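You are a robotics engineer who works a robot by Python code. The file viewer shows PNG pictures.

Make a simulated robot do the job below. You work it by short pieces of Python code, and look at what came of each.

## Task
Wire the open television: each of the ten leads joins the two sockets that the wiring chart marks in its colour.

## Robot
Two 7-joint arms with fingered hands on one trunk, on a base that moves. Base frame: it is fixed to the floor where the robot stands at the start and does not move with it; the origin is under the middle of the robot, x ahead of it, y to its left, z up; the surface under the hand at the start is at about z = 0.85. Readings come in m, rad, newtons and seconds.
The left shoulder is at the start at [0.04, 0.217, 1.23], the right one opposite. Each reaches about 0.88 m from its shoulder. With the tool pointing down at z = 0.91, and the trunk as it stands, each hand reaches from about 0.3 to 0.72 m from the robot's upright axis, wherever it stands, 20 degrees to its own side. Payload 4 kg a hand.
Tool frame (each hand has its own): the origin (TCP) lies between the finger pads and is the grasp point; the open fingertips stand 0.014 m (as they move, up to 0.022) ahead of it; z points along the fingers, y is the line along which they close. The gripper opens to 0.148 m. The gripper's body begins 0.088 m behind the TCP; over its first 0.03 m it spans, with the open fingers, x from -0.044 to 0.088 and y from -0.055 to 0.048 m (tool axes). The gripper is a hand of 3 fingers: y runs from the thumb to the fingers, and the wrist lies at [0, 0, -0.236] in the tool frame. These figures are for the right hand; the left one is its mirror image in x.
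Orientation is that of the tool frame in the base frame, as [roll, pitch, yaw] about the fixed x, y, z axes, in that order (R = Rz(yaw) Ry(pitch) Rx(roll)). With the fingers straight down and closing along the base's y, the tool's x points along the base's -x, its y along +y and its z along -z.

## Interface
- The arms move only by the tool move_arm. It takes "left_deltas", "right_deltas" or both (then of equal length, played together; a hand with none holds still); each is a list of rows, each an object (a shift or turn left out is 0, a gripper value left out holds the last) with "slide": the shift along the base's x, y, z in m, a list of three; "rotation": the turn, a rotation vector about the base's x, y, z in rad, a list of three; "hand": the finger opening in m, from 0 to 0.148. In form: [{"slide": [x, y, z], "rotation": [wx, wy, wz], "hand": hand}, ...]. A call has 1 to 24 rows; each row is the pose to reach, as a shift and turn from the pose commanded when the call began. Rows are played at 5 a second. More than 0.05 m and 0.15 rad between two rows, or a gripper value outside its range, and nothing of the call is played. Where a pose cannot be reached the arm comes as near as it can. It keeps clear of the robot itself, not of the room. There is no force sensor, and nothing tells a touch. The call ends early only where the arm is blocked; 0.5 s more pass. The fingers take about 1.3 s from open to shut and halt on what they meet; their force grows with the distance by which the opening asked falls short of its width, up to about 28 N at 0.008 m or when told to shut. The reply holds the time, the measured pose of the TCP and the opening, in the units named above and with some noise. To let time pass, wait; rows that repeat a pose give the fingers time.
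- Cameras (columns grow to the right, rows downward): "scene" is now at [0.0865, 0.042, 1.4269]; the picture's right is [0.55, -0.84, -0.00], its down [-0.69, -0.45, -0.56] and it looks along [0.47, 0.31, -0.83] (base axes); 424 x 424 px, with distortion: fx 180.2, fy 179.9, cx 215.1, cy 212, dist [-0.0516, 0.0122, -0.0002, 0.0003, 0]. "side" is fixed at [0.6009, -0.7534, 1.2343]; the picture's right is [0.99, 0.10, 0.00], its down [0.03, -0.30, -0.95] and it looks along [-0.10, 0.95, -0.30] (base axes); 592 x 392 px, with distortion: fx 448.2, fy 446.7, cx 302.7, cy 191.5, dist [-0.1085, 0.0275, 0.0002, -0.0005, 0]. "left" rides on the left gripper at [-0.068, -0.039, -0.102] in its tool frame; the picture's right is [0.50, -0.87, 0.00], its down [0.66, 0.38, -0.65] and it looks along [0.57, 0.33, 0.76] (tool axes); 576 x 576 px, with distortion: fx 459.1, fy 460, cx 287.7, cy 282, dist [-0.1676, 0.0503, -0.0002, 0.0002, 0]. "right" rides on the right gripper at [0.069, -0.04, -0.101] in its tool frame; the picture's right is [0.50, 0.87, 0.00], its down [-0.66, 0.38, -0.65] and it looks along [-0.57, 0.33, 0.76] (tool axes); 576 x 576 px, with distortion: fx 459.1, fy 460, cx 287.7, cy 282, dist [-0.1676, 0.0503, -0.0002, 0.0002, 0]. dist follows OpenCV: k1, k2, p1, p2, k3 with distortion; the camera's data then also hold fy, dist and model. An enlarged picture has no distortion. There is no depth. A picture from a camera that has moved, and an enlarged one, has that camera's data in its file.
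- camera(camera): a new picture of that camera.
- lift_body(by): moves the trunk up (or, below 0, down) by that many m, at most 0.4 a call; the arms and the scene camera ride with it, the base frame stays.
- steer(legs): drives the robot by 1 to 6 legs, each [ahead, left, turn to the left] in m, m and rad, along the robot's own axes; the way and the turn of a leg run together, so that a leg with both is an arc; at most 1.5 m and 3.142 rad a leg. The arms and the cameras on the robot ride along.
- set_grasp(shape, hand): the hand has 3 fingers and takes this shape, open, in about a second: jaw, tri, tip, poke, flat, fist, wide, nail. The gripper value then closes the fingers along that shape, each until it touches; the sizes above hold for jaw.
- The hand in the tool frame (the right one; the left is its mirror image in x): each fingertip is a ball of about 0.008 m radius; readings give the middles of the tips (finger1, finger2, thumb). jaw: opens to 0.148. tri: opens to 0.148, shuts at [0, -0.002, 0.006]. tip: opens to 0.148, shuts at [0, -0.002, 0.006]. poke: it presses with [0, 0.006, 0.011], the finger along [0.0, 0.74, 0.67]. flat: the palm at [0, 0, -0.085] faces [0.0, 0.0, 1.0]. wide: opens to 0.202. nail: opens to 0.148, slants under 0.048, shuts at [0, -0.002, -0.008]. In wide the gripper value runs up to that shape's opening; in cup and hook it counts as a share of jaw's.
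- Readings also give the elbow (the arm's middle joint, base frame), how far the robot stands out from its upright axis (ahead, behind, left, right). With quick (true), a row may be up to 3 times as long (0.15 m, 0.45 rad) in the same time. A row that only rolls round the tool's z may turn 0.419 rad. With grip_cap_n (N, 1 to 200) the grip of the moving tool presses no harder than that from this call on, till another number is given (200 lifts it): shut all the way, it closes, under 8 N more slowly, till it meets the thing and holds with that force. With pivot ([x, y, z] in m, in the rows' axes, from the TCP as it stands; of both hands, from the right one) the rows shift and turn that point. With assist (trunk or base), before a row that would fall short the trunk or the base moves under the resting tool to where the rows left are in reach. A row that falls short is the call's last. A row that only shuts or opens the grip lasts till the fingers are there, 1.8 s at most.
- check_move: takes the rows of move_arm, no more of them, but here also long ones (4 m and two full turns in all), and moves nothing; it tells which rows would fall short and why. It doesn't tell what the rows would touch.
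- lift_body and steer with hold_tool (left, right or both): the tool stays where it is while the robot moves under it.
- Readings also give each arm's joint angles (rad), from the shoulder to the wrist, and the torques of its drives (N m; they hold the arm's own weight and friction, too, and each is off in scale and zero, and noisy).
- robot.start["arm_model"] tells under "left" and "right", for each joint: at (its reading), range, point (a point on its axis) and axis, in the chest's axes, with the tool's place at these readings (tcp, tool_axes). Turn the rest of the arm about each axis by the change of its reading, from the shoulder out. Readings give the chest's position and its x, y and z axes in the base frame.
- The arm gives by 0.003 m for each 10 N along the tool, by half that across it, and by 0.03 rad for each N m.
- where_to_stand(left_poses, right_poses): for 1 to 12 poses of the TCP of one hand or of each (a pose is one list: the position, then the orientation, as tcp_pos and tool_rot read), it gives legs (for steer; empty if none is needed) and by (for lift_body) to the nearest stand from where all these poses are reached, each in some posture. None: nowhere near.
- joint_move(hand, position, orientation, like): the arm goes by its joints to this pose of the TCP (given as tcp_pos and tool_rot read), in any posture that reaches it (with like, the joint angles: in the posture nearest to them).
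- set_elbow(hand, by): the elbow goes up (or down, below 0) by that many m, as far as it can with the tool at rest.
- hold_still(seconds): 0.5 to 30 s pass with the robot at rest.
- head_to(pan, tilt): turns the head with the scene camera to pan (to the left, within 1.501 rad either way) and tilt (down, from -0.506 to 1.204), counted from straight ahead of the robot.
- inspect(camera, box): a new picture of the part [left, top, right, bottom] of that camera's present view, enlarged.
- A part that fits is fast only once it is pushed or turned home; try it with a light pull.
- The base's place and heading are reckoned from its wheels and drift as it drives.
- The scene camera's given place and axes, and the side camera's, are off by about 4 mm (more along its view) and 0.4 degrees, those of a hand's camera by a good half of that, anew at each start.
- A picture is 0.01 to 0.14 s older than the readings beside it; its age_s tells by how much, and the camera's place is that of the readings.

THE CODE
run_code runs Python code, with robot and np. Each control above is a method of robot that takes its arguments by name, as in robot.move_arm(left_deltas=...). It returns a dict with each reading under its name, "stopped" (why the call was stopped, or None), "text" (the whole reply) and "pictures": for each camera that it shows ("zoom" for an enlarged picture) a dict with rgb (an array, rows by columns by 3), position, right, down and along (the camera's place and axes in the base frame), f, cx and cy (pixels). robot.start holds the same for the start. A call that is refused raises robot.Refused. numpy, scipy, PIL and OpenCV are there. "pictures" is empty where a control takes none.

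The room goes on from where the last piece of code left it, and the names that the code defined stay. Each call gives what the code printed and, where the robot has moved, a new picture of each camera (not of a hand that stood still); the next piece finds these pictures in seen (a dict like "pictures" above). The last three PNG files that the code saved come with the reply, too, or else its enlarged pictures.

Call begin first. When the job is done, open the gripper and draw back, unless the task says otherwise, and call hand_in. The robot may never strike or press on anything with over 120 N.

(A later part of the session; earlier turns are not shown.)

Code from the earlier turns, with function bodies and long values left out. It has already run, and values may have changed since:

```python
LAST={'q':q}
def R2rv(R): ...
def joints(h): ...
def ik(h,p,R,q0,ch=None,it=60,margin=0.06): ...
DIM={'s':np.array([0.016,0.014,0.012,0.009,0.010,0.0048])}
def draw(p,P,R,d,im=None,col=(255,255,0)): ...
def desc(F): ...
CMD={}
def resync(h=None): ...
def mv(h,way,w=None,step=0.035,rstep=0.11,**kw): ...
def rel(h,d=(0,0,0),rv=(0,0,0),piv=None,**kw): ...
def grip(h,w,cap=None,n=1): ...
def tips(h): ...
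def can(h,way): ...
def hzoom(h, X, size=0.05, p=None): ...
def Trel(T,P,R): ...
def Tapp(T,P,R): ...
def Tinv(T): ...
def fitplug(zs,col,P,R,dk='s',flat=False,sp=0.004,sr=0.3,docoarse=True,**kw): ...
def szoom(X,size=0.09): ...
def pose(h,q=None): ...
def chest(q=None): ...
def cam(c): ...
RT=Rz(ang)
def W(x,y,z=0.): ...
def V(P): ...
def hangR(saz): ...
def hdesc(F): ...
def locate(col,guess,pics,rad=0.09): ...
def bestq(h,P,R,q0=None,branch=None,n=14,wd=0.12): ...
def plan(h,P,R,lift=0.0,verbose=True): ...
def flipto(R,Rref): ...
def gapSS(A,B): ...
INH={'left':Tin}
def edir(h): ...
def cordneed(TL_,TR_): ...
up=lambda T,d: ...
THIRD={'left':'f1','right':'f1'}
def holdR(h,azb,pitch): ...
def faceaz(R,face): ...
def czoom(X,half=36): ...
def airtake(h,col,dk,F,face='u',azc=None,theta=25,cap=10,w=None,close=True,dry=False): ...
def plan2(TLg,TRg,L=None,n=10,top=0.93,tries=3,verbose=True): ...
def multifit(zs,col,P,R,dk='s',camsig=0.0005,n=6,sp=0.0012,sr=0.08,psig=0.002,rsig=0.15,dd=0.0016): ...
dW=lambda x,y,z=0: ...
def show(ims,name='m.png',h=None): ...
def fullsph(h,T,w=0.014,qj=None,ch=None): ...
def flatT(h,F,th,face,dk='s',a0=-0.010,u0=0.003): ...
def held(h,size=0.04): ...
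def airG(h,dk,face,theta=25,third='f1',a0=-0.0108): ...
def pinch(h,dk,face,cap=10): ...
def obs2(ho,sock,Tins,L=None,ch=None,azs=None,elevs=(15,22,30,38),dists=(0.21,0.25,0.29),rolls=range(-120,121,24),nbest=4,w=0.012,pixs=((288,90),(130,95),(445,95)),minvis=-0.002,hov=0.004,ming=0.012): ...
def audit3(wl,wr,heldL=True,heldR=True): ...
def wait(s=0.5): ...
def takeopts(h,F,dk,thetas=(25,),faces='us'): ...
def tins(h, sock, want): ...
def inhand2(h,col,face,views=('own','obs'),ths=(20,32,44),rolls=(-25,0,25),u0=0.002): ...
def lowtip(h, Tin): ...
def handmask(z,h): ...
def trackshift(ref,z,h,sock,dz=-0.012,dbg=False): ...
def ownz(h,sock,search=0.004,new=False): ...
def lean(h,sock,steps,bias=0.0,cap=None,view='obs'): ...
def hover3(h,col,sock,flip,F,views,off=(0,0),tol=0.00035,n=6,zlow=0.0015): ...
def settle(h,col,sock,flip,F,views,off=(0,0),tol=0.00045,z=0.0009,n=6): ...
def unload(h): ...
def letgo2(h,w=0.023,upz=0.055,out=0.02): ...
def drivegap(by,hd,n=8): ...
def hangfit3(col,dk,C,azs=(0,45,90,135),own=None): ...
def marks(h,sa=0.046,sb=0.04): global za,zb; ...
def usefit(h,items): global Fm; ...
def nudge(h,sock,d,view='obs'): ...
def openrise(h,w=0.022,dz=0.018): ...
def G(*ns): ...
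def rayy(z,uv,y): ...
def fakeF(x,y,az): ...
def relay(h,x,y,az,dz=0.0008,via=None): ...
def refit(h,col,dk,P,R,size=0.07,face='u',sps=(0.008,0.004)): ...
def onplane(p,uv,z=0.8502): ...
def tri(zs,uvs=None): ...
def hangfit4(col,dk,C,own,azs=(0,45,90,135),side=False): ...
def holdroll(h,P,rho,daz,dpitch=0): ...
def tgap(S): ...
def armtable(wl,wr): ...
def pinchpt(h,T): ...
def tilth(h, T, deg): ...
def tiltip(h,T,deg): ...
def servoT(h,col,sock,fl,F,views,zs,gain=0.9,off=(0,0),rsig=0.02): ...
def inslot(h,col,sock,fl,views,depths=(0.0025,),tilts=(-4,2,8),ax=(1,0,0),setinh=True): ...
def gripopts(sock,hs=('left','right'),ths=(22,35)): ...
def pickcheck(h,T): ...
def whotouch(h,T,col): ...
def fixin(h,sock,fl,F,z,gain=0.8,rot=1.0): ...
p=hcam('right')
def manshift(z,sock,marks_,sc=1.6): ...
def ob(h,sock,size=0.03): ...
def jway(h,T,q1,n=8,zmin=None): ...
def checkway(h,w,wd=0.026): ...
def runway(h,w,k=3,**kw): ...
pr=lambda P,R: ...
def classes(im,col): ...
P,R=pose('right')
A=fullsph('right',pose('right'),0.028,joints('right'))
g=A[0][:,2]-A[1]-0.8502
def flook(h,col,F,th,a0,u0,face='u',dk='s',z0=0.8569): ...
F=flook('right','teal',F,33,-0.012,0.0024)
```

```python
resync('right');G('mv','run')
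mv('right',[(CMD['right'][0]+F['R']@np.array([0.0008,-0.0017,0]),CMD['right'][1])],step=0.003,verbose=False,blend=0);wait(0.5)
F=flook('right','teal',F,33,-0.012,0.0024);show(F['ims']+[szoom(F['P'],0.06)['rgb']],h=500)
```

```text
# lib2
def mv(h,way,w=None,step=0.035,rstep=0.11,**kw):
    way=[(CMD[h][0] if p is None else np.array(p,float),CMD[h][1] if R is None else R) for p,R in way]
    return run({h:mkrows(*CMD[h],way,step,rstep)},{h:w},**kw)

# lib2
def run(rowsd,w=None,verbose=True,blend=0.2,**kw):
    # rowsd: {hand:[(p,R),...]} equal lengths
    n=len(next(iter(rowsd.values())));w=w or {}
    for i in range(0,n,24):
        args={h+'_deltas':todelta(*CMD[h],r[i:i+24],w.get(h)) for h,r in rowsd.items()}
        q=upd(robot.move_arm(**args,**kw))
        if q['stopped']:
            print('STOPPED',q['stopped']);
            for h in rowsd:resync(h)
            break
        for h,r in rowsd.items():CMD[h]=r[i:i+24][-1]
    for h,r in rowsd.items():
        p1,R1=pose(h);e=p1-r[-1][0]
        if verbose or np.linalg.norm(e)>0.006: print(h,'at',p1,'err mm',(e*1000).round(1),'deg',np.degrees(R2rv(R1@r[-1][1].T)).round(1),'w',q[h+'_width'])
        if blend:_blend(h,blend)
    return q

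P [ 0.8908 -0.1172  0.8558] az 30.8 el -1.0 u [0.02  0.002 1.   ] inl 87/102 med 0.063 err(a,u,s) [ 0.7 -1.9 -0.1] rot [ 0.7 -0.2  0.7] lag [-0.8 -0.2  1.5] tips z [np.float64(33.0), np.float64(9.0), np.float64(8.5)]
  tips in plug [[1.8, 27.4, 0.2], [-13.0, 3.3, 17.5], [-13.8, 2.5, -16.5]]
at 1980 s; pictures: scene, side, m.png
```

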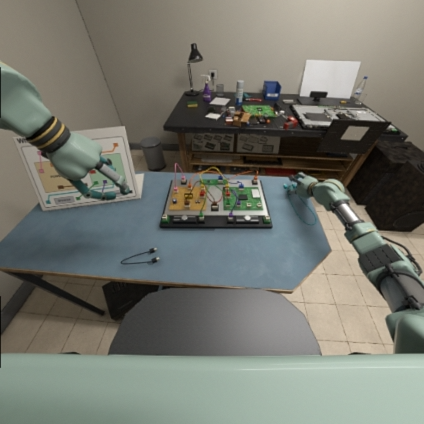

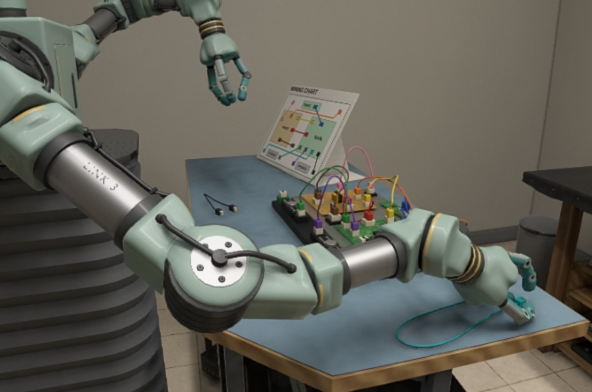

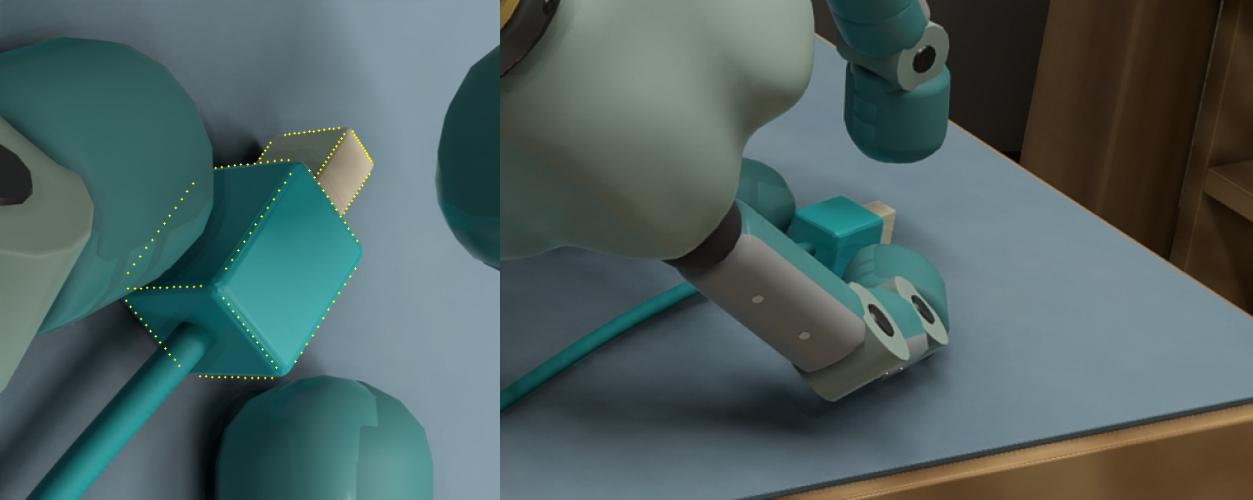

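```python
mv('right',[(CMD['right'][0]+F['R']@np.array([0.0008,-0.0006,0]),CMD['right'][1])],step=0.003,verbose=False,blend=0);wait(0.3)
h='right';pinch(h,'s','u',10);THIRD[h]='f1';T0=pose(h);INH[h]=Trel(T0,F['P'],F['R'])
if INH[h][1][:,1]@edir(h)<0:INH[h]=(INH[h][0],INH[h][1]@np.diag([1,-1,-1.]))
print(lowtip(h,INH[h]));a=held(h)
rel(h,(0,0,0.03),step=0.012,verbose=False);wait(0.5)
Fi=inhand2(h,'teal','u',views=('own','side'),ths=(25,33,41),rolls=(-12,0,12));show([a]+Fi['ims'],h=500);print(lowtip(h,Fi['new']))
```

```text
[  5.3   2.4   2.4 -11.4   7.    6.1  -0.6 -13.1   4.8] 0.0123
[[ -7.7  14.   -1.5]
 [-11.3   2.   11. ]
 [-12.5   1.7 -11.8]]
[40, 39, 38, 37, 34, 33] vs nominal30: dP(a,u,s) [0.8 0.2 0.4] dR [2.7 1.4 1.4] theta 31
[[ -7.   13.2  -0.7]
 [-10.8   2.8  11.2]
 [-11.8   1.8 -11.6]]
at 1986 s; pictures: scene, right, side, m.png
```

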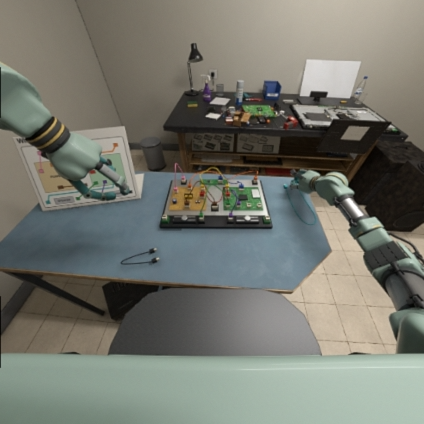

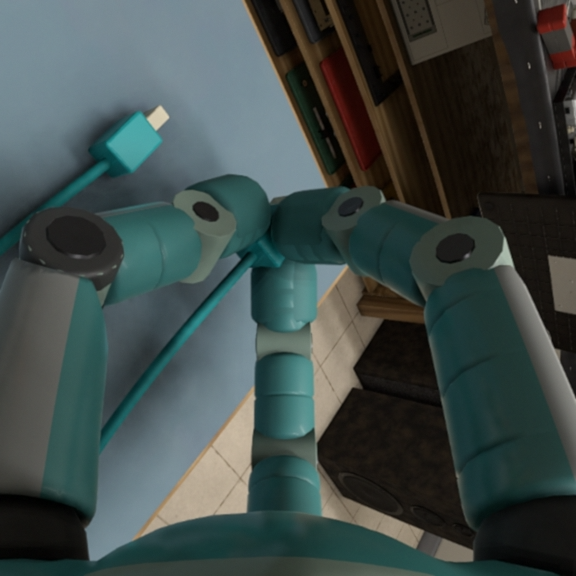

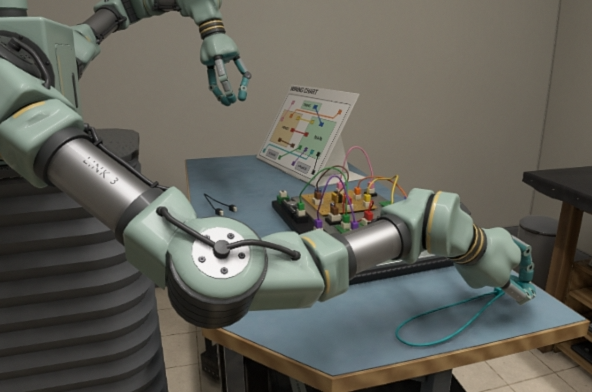

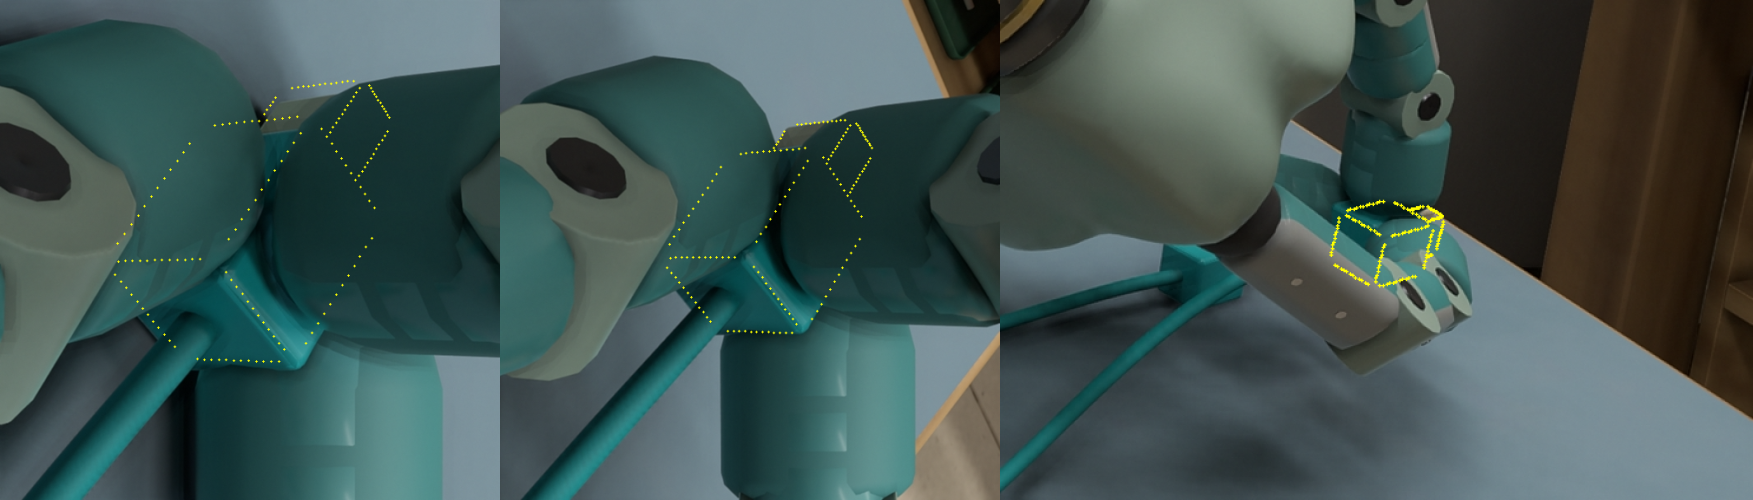

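```python
INH['right']=Fi['new'];h='right'
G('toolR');print(RT.T@CMD[h][1][:,2],np.degrees(R2rv(holdR(h,185,33)@CMD[h][1].T)))
w=[(W(0.745,-0.47,0.97),holdR(h,188,30)),(W(0.73,-0.47,1.1),holdR(h,192,20)),(W(0.71,-0.47,1.25),holdR(h,200,10)),(W(0.68,-0.47,1.40),holdR(h,210,5))]
print(can(h,w));checkway(h,w,0.012)
w2=[(W(0.58,-0.45,1.47),holdR(h,225,5)),(W(0.48,-0.35,1.5),holdR(h,245,5)),(W(0.44,-0.25,1.5),holdR(h,260,5)),(W(0.43,-0.14,1.5),holdR(h,270,5))]
print(can(h,w+w2));checkway(h,w+w2,0.012);print(chest())
```

```text
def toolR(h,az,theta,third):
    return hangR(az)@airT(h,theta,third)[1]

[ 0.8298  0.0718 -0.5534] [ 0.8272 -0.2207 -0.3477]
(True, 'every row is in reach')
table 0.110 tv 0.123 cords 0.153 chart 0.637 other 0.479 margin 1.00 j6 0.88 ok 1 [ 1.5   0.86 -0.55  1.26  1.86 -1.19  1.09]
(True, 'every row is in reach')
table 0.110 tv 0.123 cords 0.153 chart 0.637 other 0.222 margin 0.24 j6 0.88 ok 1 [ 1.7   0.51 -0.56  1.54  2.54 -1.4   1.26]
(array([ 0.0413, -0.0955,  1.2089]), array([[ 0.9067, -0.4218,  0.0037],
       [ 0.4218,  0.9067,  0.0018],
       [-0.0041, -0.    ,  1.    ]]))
at 1986 s; pictures: scene, side
```

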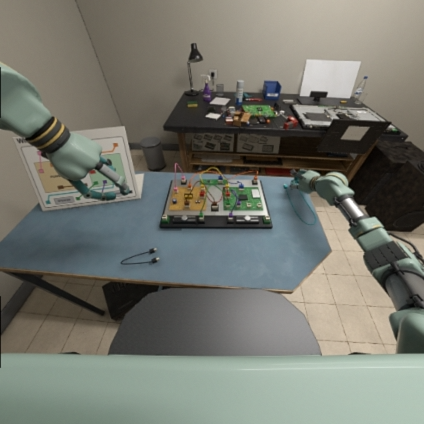

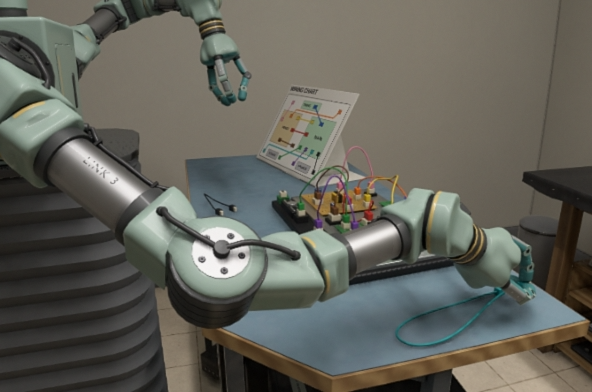

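```python
mv(h,w,step=0.02);wait(2);show([held(h)],h=300);print(joints(h))
```

```text
right at [ 0.8132 -0.1398  1.3992] err mm [-0.9  3.5 -0.8] deg [-0. -0.  0.] w 0.0131
[ 1.478  0.857 -0.501  1.288  1.843 -1.223  1.122]
at 1996 s; pictures: scene, right, side, m.png
```

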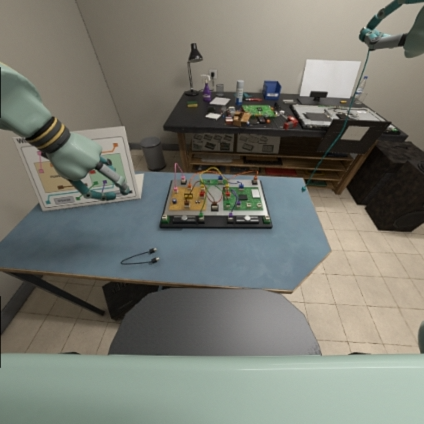

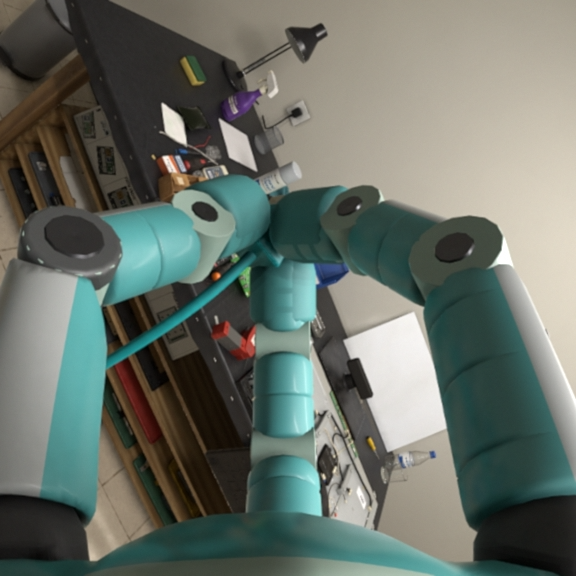

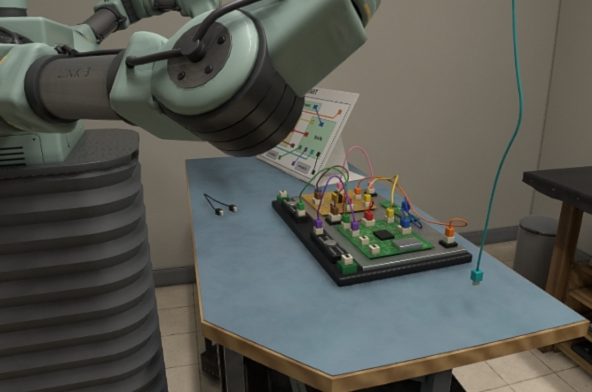

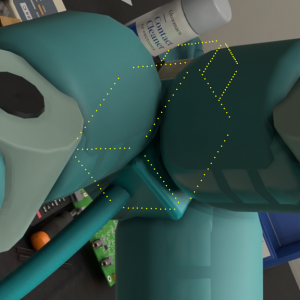

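```python
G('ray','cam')
a=cam('side');b=cam('scene');g=W(0.64,-0.49,0.95)
za=szoom(g,0.12);zb=czoom(g,50);show([za['rgb'],zb['rgb']],h=500);print(za['rgb'].shape,zb['rgb'].shape)
```

```text
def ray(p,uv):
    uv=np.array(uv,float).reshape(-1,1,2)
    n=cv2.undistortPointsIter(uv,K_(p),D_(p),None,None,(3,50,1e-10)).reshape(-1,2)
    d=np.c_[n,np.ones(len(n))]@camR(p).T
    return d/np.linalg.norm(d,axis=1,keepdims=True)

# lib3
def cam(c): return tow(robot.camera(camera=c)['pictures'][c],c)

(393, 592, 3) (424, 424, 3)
at 1997 s; pictures: m.png
```

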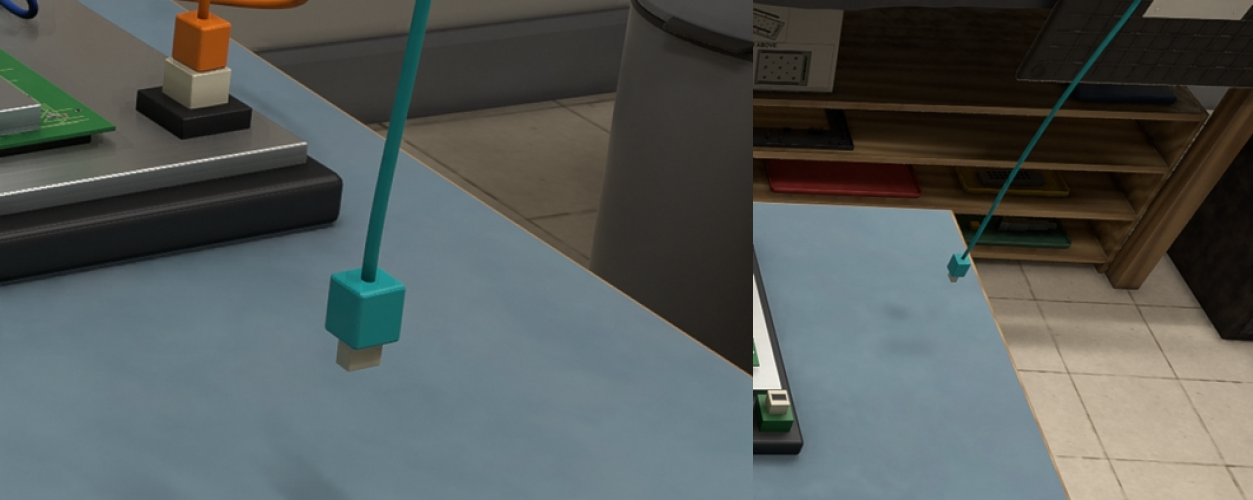

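```python
X,e=tri([(za,(366*393/500,310*393/500)),(zb,((959-753)*424/500,266*424/500))]);print(V(X),e,V(CMD['right'][0]))
```

```text
[ 0.6554 -0.4747  0.9213] [np.float64(0.00106933651172085), np.float64(0.0010693365117212482)] [ 0.6801 -0.4693  1.3998]
at 1997 s; pictures: none, as the robot has not moved
```

```python
w2=[(W(0.60,-0.46,1.50),holdR(h,222,5)),(W(0.49,-0.37,1.53),holdR(h,240,5)),(W(0.45,-0.25,1.53),holdR(h,252,5)),(W(0.45,-0.13,1.53),holdR(h,260,5))]
print(can(h,w2));g=checkway(h,w2,0.012)
if can(h,w2)[0] and g[5]>0.15:mv(h,w2,step=0.018);wait(5)
print(joints(h),chest()[0])
```

```text
(True, 'every row is in reach')
table 0.340 tv 0.372 cords 0.389 chart 0.649 other 0.231 margin 0.38 j6 1.38 ok 1 [ 1.78  0.47 -0.57  1.53  2.33 -1.38  1.41]
right at [0.4638 0.0722 1.5283] err mm [ 0.6  2.5 -1.7] deg [ 0.   0.4 -0.1] w 0.0126
[ 1.789  0.51  -0.606  1.555  2.34  -1.333  1.407] [ 0.0408 -0.093   1.2089]
at 2011 s; pictures: scene, right, side
```

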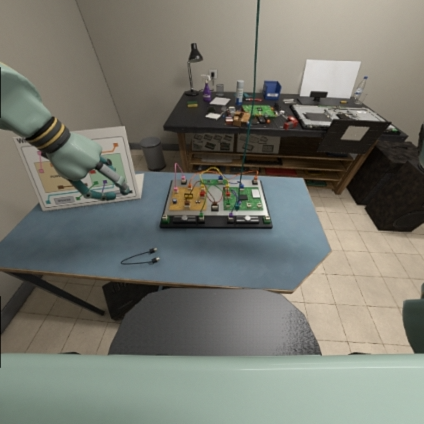

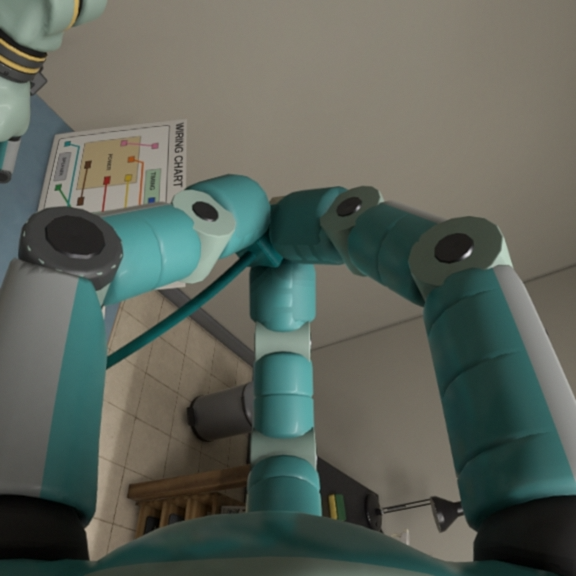

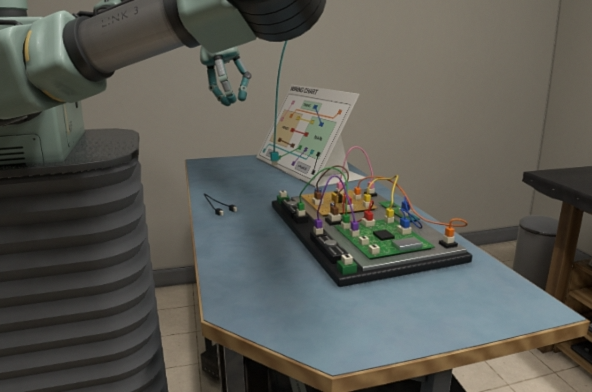

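```python
wait(3);g=W(0.445,-0.15,1.05)
za=szoom(g,0.08);zb=czoom(g,36);show([za['rgb'],zb['rgb']],h=500);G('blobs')
C=locate('teal',g,[za,zb]);print(C if C is None else V(C))
```

```text
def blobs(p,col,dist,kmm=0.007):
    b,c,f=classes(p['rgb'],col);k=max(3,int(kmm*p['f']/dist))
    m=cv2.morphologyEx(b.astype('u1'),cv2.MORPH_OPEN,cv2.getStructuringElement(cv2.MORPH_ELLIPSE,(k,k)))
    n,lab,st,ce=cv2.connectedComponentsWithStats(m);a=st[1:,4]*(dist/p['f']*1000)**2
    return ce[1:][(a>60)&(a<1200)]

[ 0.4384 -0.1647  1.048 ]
at 2014 s; pictures: scene, side, m.png
```

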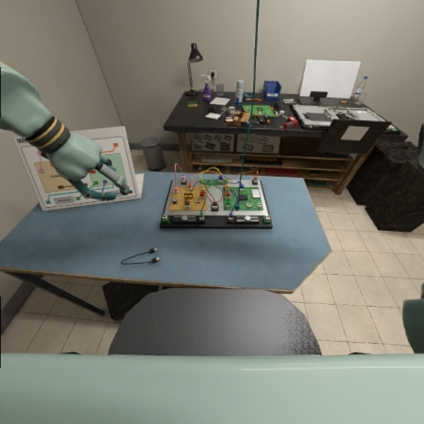

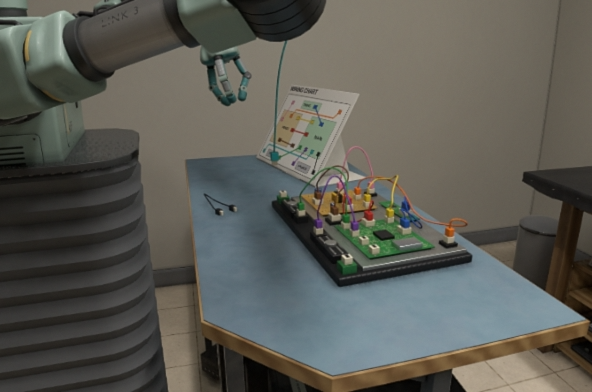

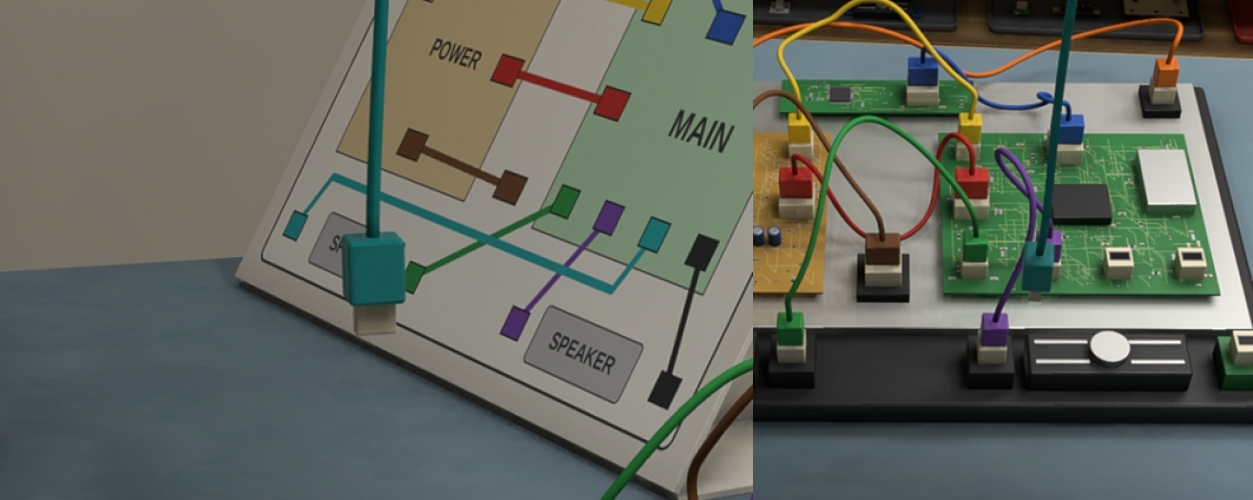

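```python
zs=[szoom(C,0.035),czoom(C,24)]
c=[multifit(zs,'teal',C-[0,0,0.007],hangR(a_),'s',n=2,psig=0.004,rsig=0.2,camsig=0.002,sr=0.12) for a_ in (0,45,90,135)]
F=max(c,key=lambda f:f['inl']);print([f['inl'] for f in c],hdesc(F),'u az %.0f s az %.0f'%(faceaz(F['R'],'u')%360,faceaz(F['R'],'s')%360))
show([draw(z,F['P']+o,F['R'],DIM['s']) for z,o in zip(zs,F['off'])],h=450)
THIRD['left']='f1';takeopts('left',F,'s',thetas=(23,));gripopts('tealB',hs=('left',),ths=(23,));gripopts('tealA',hs=('right',),ths=(31,))
```

```text
[71, 62, 112, 58] P(tv) [ 0.4383 -0.1655  1.0422] saz 86.1 a [ 0.009 -0.015 -1.   ] inl 112/218 med 0.137 u az 176 s az 86
u 23 az 176 cost 0.56 margin 0.46 gap 0.046 cord 0.020
u 23 az 356 cost 1.05 margin 0.35 gap 0.176 cord 0.016
s 23 az 86 cost 0.30 margin 0.71 gap 0.189 cord -0.016
s 23 az 266 cost 3.69 margin 0.11 gap -0.007 cord -0.020
tealB left u 23 [-0.   -0.39 -0.92] {} plugs 0.074 reach 0.77
tealB left s 23 [ 0.39  0.   -0.92] {} plugs 0.069 reach 0.41
tealA right u 31 [-0.    0.52 -0.86] {} plugs 0.027 reach 0.48
tealA right s 31 [ 0.52  0.   -0.86] {'purple': -0.003} plugs 0.008 reach 0.68
at 2014 s; pictures: m.png
```

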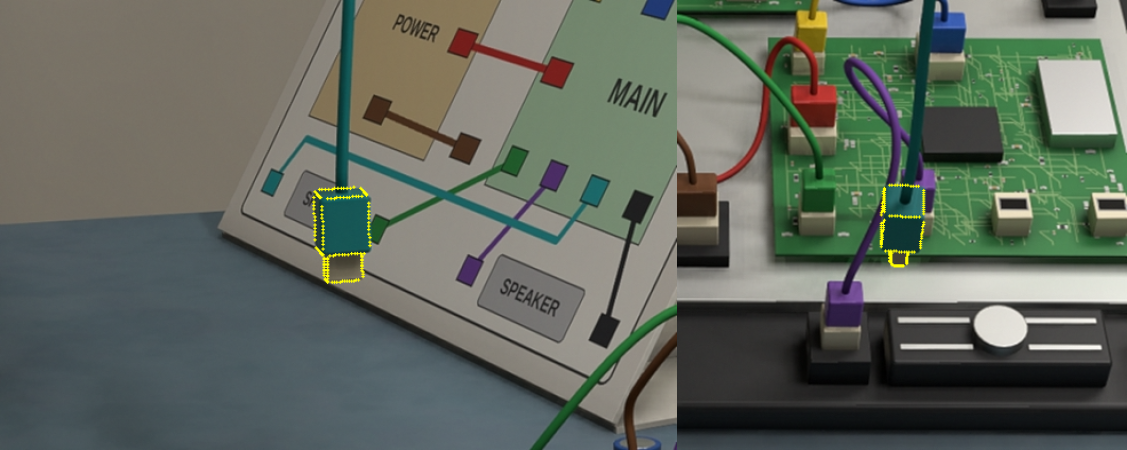

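```python
takeopts('left',F,'s',thetas=(28,33,38));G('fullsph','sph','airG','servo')
R=F['R'] if abs(faceaz(F['R'],'s')%360-86)<30 else F['R']@np.diag([1,-1,-1.])
cord=(np.array([F['P']+[0,0,t] for t in np.linspace(0.05,0.42,38)]),np.full(38,0.002))
for th in(23,30,36):
    T=Tapp((F['P'],R),*airG('left','s','s',th));c,q1=bestq('left',*T);A=fullsph('left',T,0.036,q1)
    d=(np.linalg.norm(A[0][:,None]-cord[0][None],axis=2)-A[1][:,None]-0.002).min(1);o=np.argsort(d)[:5];print(th,q1.round(2),[(i,round(d[i],3),round(A[0][i,2]-F['P'][2],2)) for i in o])
```

```text
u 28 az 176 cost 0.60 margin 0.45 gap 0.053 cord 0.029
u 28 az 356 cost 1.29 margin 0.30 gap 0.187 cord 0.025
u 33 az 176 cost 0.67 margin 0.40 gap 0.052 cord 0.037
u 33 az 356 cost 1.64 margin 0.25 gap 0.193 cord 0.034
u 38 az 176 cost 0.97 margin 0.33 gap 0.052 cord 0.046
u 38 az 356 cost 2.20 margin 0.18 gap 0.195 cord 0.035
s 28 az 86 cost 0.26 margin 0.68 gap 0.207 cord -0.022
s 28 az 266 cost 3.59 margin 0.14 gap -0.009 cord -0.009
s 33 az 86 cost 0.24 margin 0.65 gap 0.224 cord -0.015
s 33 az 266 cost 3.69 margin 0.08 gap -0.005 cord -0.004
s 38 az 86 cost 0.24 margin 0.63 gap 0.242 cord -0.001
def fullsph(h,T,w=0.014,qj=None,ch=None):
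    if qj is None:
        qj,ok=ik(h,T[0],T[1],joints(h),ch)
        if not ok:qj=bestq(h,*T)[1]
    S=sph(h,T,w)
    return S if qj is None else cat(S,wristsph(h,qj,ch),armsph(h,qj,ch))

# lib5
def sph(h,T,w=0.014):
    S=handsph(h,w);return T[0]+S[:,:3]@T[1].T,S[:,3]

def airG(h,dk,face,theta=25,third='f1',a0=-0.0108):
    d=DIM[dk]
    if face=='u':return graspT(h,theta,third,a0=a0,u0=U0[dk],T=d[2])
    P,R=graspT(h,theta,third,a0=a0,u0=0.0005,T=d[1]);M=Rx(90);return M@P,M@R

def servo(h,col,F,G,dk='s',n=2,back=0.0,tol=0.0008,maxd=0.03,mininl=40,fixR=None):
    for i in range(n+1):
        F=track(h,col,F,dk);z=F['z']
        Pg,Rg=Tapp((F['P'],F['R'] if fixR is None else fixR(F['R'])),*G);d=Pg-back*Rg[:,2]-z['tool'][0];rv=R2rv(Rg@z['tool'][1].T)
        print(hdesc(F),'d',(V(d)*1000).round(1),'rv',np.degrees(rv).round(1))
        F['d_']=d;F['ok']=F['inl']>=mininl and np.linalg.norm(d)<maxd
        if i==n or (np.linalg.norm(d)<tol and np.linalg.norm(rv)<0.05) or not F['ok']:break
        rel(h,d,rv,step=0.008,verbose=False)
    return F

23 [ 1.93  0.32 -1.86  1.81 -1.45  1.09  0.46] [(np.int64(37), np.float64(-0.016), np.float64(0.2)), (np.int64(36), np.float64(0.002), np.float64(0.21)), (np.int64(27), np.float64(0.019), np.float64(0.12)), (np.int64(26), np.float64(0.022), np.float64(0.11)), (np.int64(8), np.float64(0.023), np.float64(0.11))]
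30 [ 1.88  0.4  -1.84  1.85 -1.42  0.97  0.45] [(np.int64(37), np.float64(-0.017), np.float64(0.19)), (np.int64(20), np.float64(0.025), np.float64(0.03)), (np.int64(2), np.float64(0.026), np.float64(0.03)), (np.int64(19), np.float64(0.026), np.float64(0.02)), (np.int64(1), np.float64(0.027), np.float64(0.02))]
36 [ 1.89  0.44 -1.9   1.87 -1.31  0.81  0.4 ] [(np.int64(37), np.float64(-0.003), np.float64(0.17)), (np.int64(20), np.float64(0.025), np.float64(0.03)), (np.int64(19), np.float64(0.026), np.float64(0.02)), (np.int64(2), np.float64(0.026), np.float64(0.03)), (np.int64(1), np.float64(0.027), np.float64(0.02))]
at 2014 s; pictures: none, as the robot has not moved
```

```python
R=F['R'] if abs(faceaz(F['R'],'u')%360-176)<30 else F['R']@np.diag([1,-1,-1.])
for th in(25,):
    T=Tapp((F['P'],R),*airG('left','s','u',th));c,q1=bestq('left',*T);A=fullsph('left',T,0.036,q1)
    d=(np.linalg.norm(A[0][:,None]-cord[0][None],axis=2)-A[1][:,None]-0.002).min(1);o=np.argsort(d)[:5];print(th,q1.round(2),[(i,round(d[i],3),round(A[0][i,2]-F['P'][2],2)) for i in o])
pre=(T[0]-0.045*T[1][:,2]+0.055*R[:,1],T[1]);print(V(pre[0]),joints('left'))
p=plan('left',*pre);print(p is not None and [V(t[0]).round(3) for t in p]);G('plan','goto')
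```

```text
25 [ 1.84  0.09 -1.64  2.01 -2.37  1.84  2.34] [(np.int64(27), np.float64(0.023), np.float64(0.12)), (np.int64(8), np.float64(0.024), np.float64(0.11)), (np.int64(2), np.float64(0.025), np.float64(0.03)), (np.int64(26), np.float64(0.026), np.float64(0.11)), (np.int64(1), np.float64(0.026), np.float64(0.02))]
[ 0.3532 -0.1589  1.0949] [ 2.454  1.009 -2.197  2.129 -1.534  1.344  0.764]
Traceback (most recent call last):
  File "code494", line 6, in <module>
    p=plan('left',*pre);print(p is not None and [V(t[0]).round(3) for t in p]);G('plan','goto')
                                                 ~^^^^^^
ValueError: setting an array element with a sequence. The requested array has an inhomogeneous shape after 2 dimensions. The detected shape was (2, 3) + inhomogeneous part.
at 2014 s; pictures: scene, side
```

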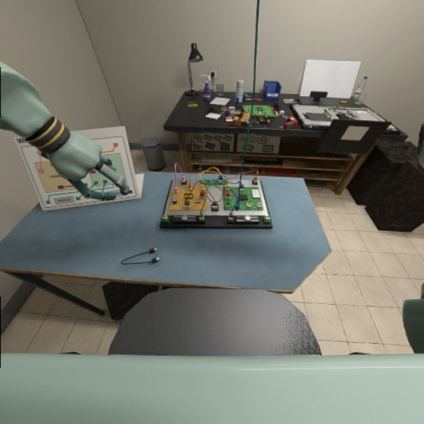

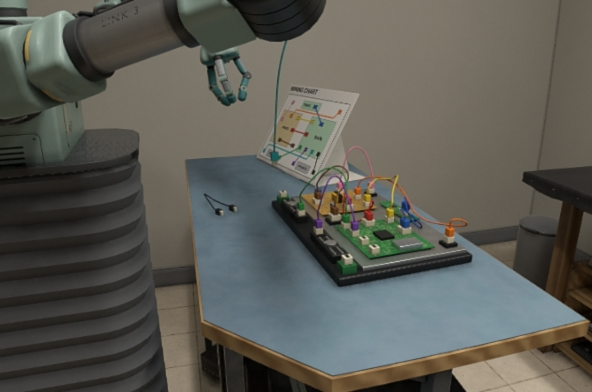

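```python
c,q1=bestq('left',*pre);w=jway('left',pre,q1,n=8)
w=[(t[0]+dW(-0.035,0)*np.sin(np.pi*(i+1)/8),t[1]) for i,t in enumerate(w)];w[-1]=pre
def cordgap(h,w,cord,wd=0.036):
    q=joints(h);g=[]
    for Tt in w:
        q,ok=ik(h,*Tt,q,it=30);g.append(round(float(gapSS(fullsph(h,Tt,wd,q),cord)),3))
    return g
cord=(np.array([F['P']+[0,0,t] for t in np.linspace(-0.01,0.42,44)]),np.full(44,0.002))
g=checkway('left',w,0.036);cg=cordgap('left',w,cord);print(cg,can('left',w))
if min(cg)>0.02 and g[4]>0.02 and g[5]>0.12:
    grip('left',0.036,cap=10);print(runway('left',w,k=4));wait(1);print(joints('left'))
    F=hangfit4('teal','s',F['P']+[0,0,0.007],'left',side=True);show(F['ims'],h=400)
```

```text
table 0.304 tv 0.232 cords 0.193 chart 0.357 other 0.048 margin 0.16 j6 1.29 ok 1 [ 2.34 -0.01 -1.88  2.19 -1.85  1.29  2.77]
[0.14, 0.099, 0.096, 0.117, 0.103, 0.087, 0.072, 0.064] (True, 'every row is in reach')
True
[ 2.339  0.    -1.85   2.208 -1.864  1.326  2.765]
[56, 66, 98, 66] P(tv) [ 0.4389 -0.1681  1.0431] saz 86.9 a [-0.005 -0.06  -0.998] inl 98/208 med 0.218 u az 177 s az 87
at 2022 s; pictures: scene, left, side, m.png
```

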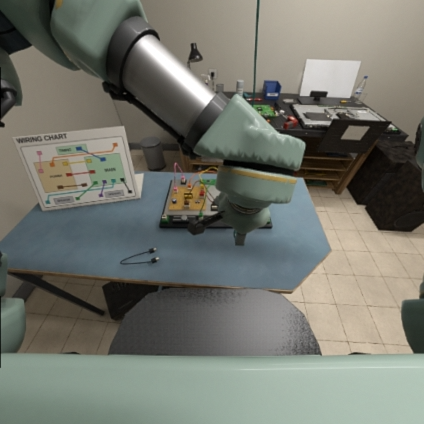

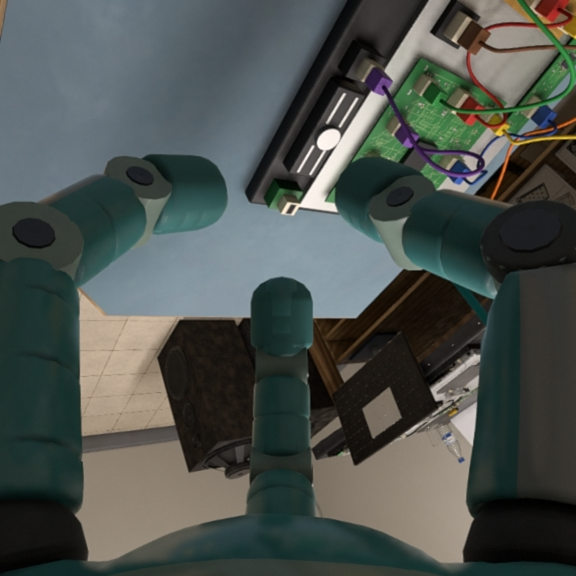

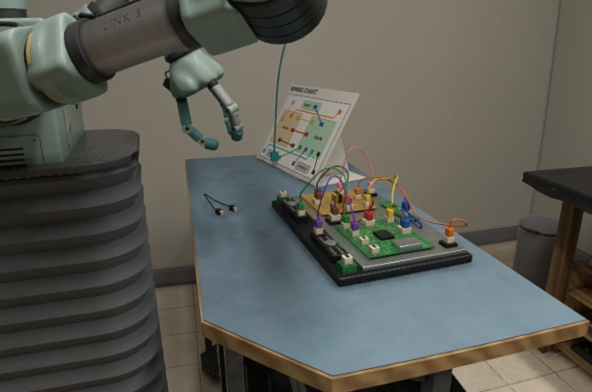

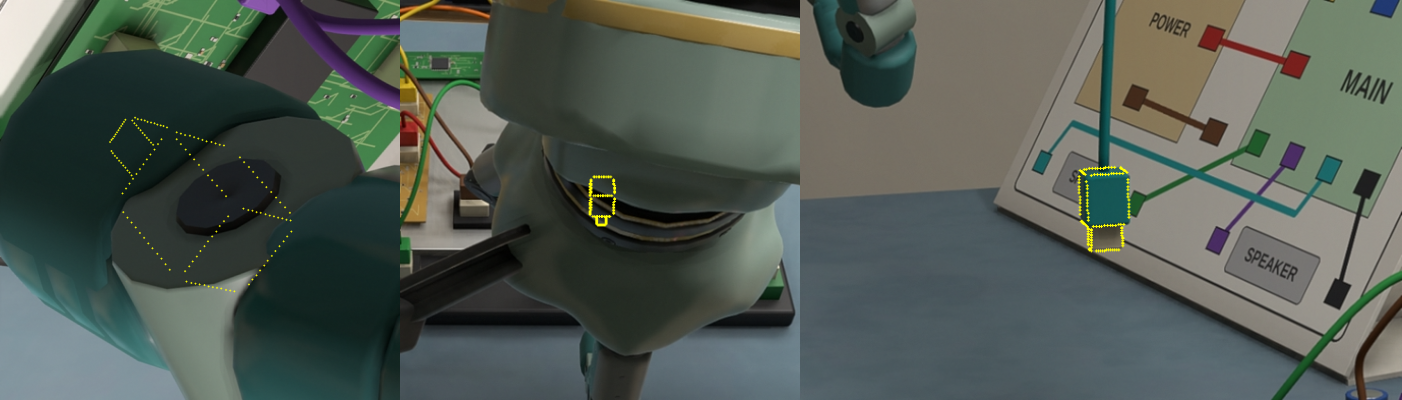

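```python
F=dict(P=W(0.4385,-0.1658,1.0425),R=max(c_ for c_ in [0]) or flipto(F['R'],R) if False else R);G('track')
F=airtake('left','teal','s',F,face='u',azc=176,theta=25,cap=10,close=False);print(F and F['ok'],joints('left'))
show(F['ims'][-1:]+[szoom(F['P'],0.06)['rgb']],h=500)
```

```text
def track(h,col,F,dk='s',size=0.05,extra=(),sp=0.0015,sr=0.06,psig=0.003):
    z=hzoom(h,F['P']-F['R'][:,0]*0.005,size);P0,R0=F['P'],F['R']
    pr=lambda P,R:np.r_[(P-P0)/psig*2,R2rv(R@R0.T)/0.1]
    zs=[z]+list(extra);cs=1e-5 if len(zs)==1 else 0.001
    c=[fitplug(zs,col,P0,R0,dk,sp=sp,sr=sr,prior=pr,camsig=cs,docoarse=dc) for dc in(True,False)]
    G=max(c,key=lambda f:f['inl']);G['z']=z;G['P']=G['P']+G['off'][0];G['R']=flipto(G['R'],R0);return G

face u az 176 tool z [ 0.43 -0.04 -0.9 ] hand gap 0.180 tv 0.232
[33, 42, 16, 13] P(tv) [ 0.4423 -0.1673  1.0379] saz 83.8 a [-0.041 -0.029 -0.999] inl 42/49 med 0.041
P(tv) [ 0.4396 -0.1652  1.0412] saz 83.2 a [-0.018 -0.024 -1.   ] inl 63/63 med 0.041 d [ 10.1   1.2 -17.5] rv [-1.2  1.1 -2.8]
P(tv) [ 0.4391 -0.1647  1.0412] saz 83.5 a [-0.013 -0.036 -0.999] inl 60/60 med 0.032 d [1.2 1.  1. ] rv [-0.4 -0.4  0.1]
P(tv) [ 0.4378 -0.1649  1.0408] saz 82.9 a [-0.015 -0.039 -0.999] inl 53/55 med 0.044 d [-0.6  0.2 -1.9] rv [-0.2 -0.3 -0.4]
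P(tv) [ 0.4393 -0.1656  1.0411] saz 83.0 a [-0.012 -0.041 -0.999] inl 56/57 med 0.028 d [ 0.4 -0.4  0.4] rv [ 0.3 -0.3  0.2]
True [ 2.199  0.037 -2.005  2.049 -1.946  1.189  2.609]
at 2028 s; pictures: scene, left, side, m.png
```

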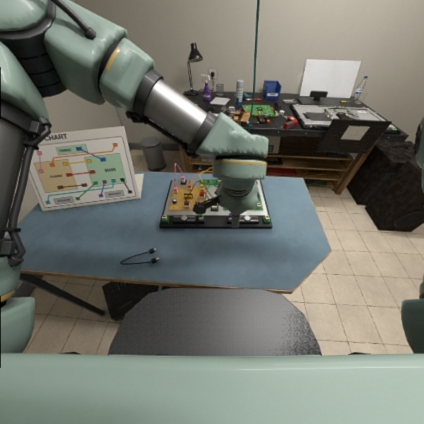

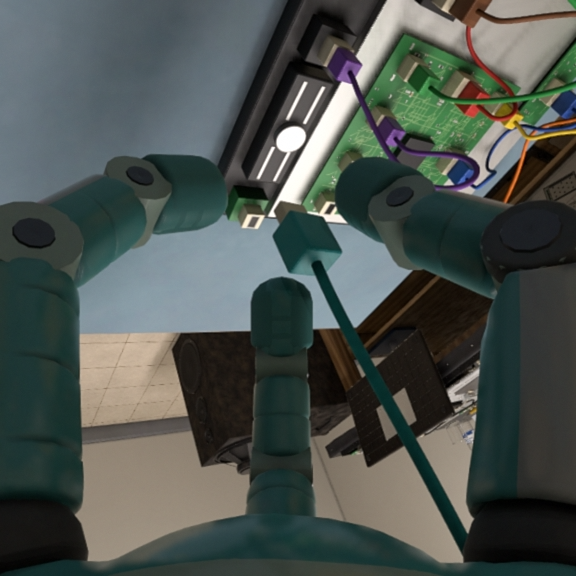

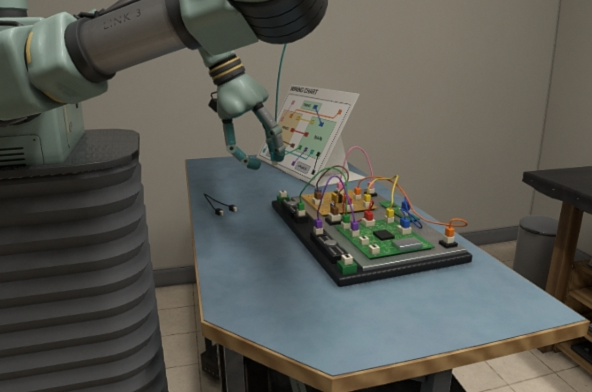

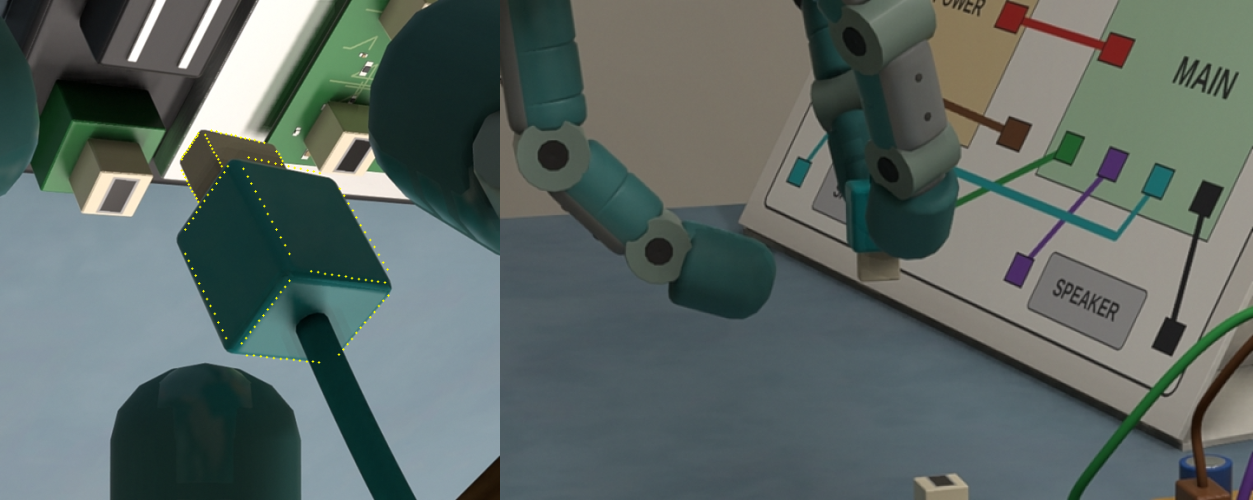

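```python
h='left';pinch(h,'s','u',10);INH[h]=Tinv(F['G'])
Fi=inhand2(h,'teal','u',views=('own','side'),ths=(17,25,33),rolls=(-12,0,12));show(Fi['ims'],h=500);print(lowtip(h,Fi['new']))
```

```text
[ -4.1   2.1   2.1  10.4   7.3   5.7   0.7 -12.9   5.9] 0.0097
[47, 47, 44, 42, 40, 38] vs nominal30: dP(a,u,s) [-0.1  0.5 -0.7] dR [ 1.8 -1.2 -5.1] theta 25
[[ -8.9  13.5   0.5]
 [-10.    2.6 -10.9]
 [-10.1   1.7  11.5]]
at 2032 s; pictures: scene, left, side, m.png
```

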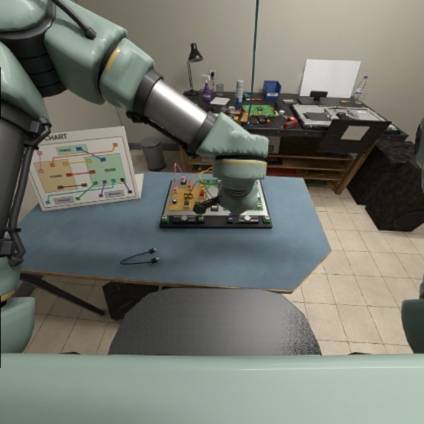

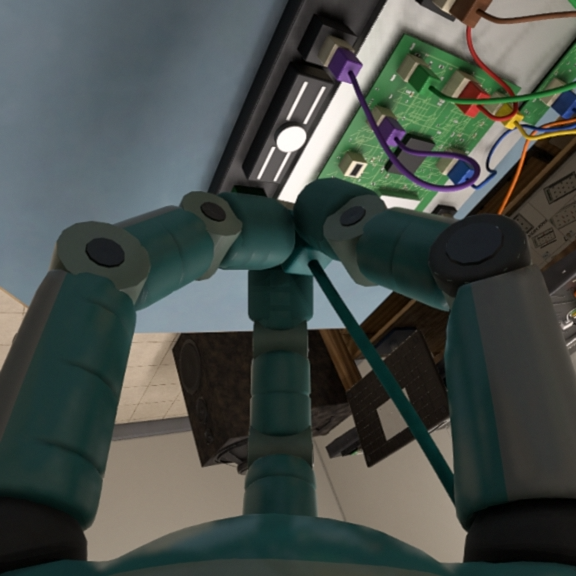

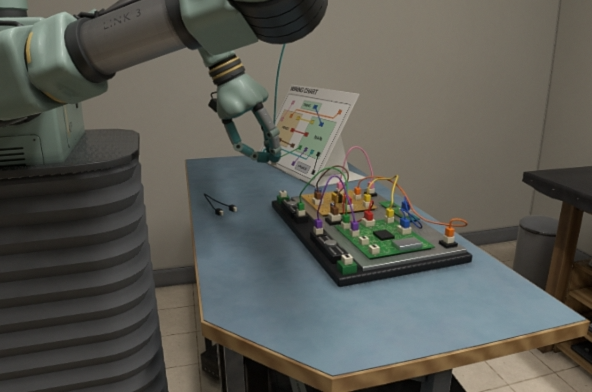

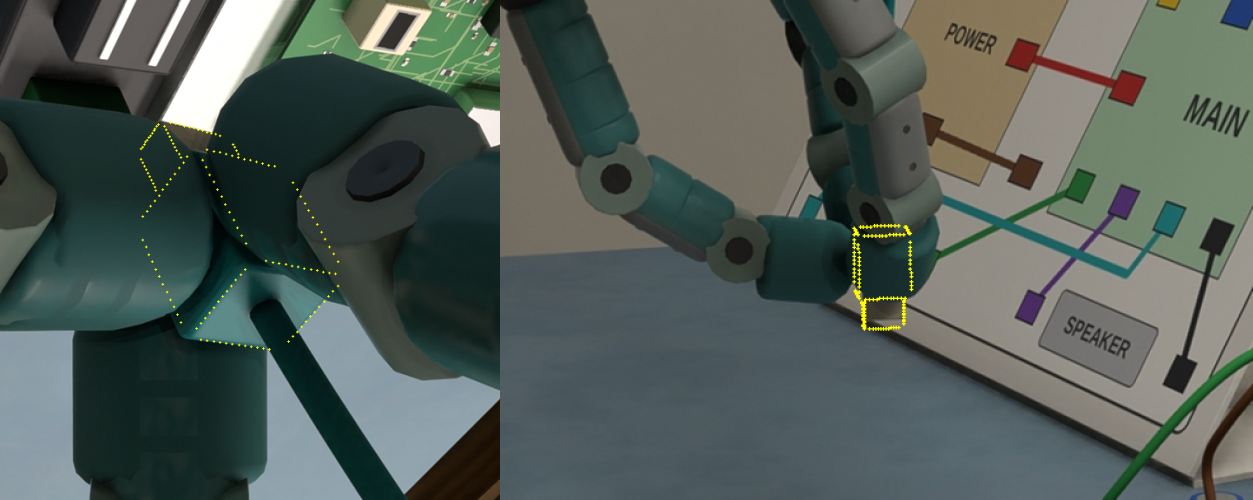

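```python
INH['left']=Fi['new'];L=cordneed(CMD['left'],CMD['right']);print('L',L)
Ti,fl=tins('left','tealB',90)
O=obs2('right','tealB',Ti,L=L,azs=(200,212,224,236),elevs=(20,26),dists=(0.21,0.25),rolls=range(-120,121,24),nbest=6)
print(joints('right'))
```

```text
L 0.4909117758102922
left tealB flip 1 z [-0.   -0.42 -0.91] cords {} plugs 0.075
436 candidates
sc -0.77 az 212 el 20 D 0.21 roll 48 vis 9.8 gap 0.041 cord 0.059 need 0.193 (288, 90) [0.484 0.022 0.956] [ 0.8  0.2 -1.2  2.1  0.7 -1.4  1. ]
sc -0.77 az 224 el 20 D 0.21 roll 48 vis 10.8 gap 0.049 cord 0.045 need 0.193 (288, 90) [0.499 0.014 0.956] [ 0.7  0.2 -0.9  1.9  1.  -1.3  0.4]
sc -0.76 az 212 el 20 D 0.21 roll 72 vis 9.8 gap 0.053 cord 0.027 need 0.209 (288, 90) [0.484 0.011 0.941] [ 0.7  0.3 -1.1  2.   0.6 -1.2  1.2]
sc -0.75 az 200 el 20 D 0.21 roll 48 vis 8.8 gap 0.033 cord 0.076 need 0.194 (288, 90) [0.471 0.032 0.956] [ 1.   0.2 -1.4  2.1  0.7 -1.7  1.5]
sc -0.74 az 212 el 20 D 0.21 roll 96 vis 9.8 gap 0.062 cord 0.027 need 0.223 (288, 90) [0.48  0.006 0.923] [ 0.5  0.3 -1.   2.   0.5 -0.9  1.4]
sc -0.73 az 224 el 20 D 0.21 roll 24 vis 10.8 gap 0.037 cord 0.048 need 0.178 (288, 90) [0.491 0.028 0.967] [ 0.8  0.2 -1.   2.   1.  -1.5  0.3]
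[ 1.784  0.499 -0.586  1.555  2.332 -1.351  1.421]
at 2032 s; pictures: none, as the robot has not moved
```

```python
TLg=up(Ti,0.16);TRs=(W(0.42,-0.17,1.12),O[0][1])
p=plan2(TLg,TRs,L=L+0.03)
if p:
    wl,wr=p;audit3(wl,wr);print(armtable(wl,wr));print([round(cordneed(a,b),3) for a,b in zip(wl,wr)]);print([V(a[0]).round(2).tolist() for a in wl]);print([V(a[0]).round(2).tolist() for a in wr])
```

```text
plan2 cost 0.00 hh 0.112 cord 0.451 tv 0.116 right hand would fall short: row 10 (row 10: joint 4 at its end (1 is at the shoulder); short by 0.035 m and 0.105 rad; the last pose is in reach with | left fingertips at the last pose, as now bent (base frame): [[0.437, 0.321, 1.066], [0.432, 0.306, 1.067], [0.452, 0.316, 1.067]]
plan2 cost 0.00 hh 0.066 cord 0.452 tv 0.118 right hand would fall short: row 10 (row 10: joint 4 at its end (1 is at the shoulder); short by 0.035 m and 0.087 rad; the last pose is in reach with | left fingertips at the last pose, as now bent (base frame): [[0.437, 0.321, 1.066], [0.432, 0.306, 1.067], [0.452, 0.316, 1.067]]
at 2032 s; pictures: scene, side
```

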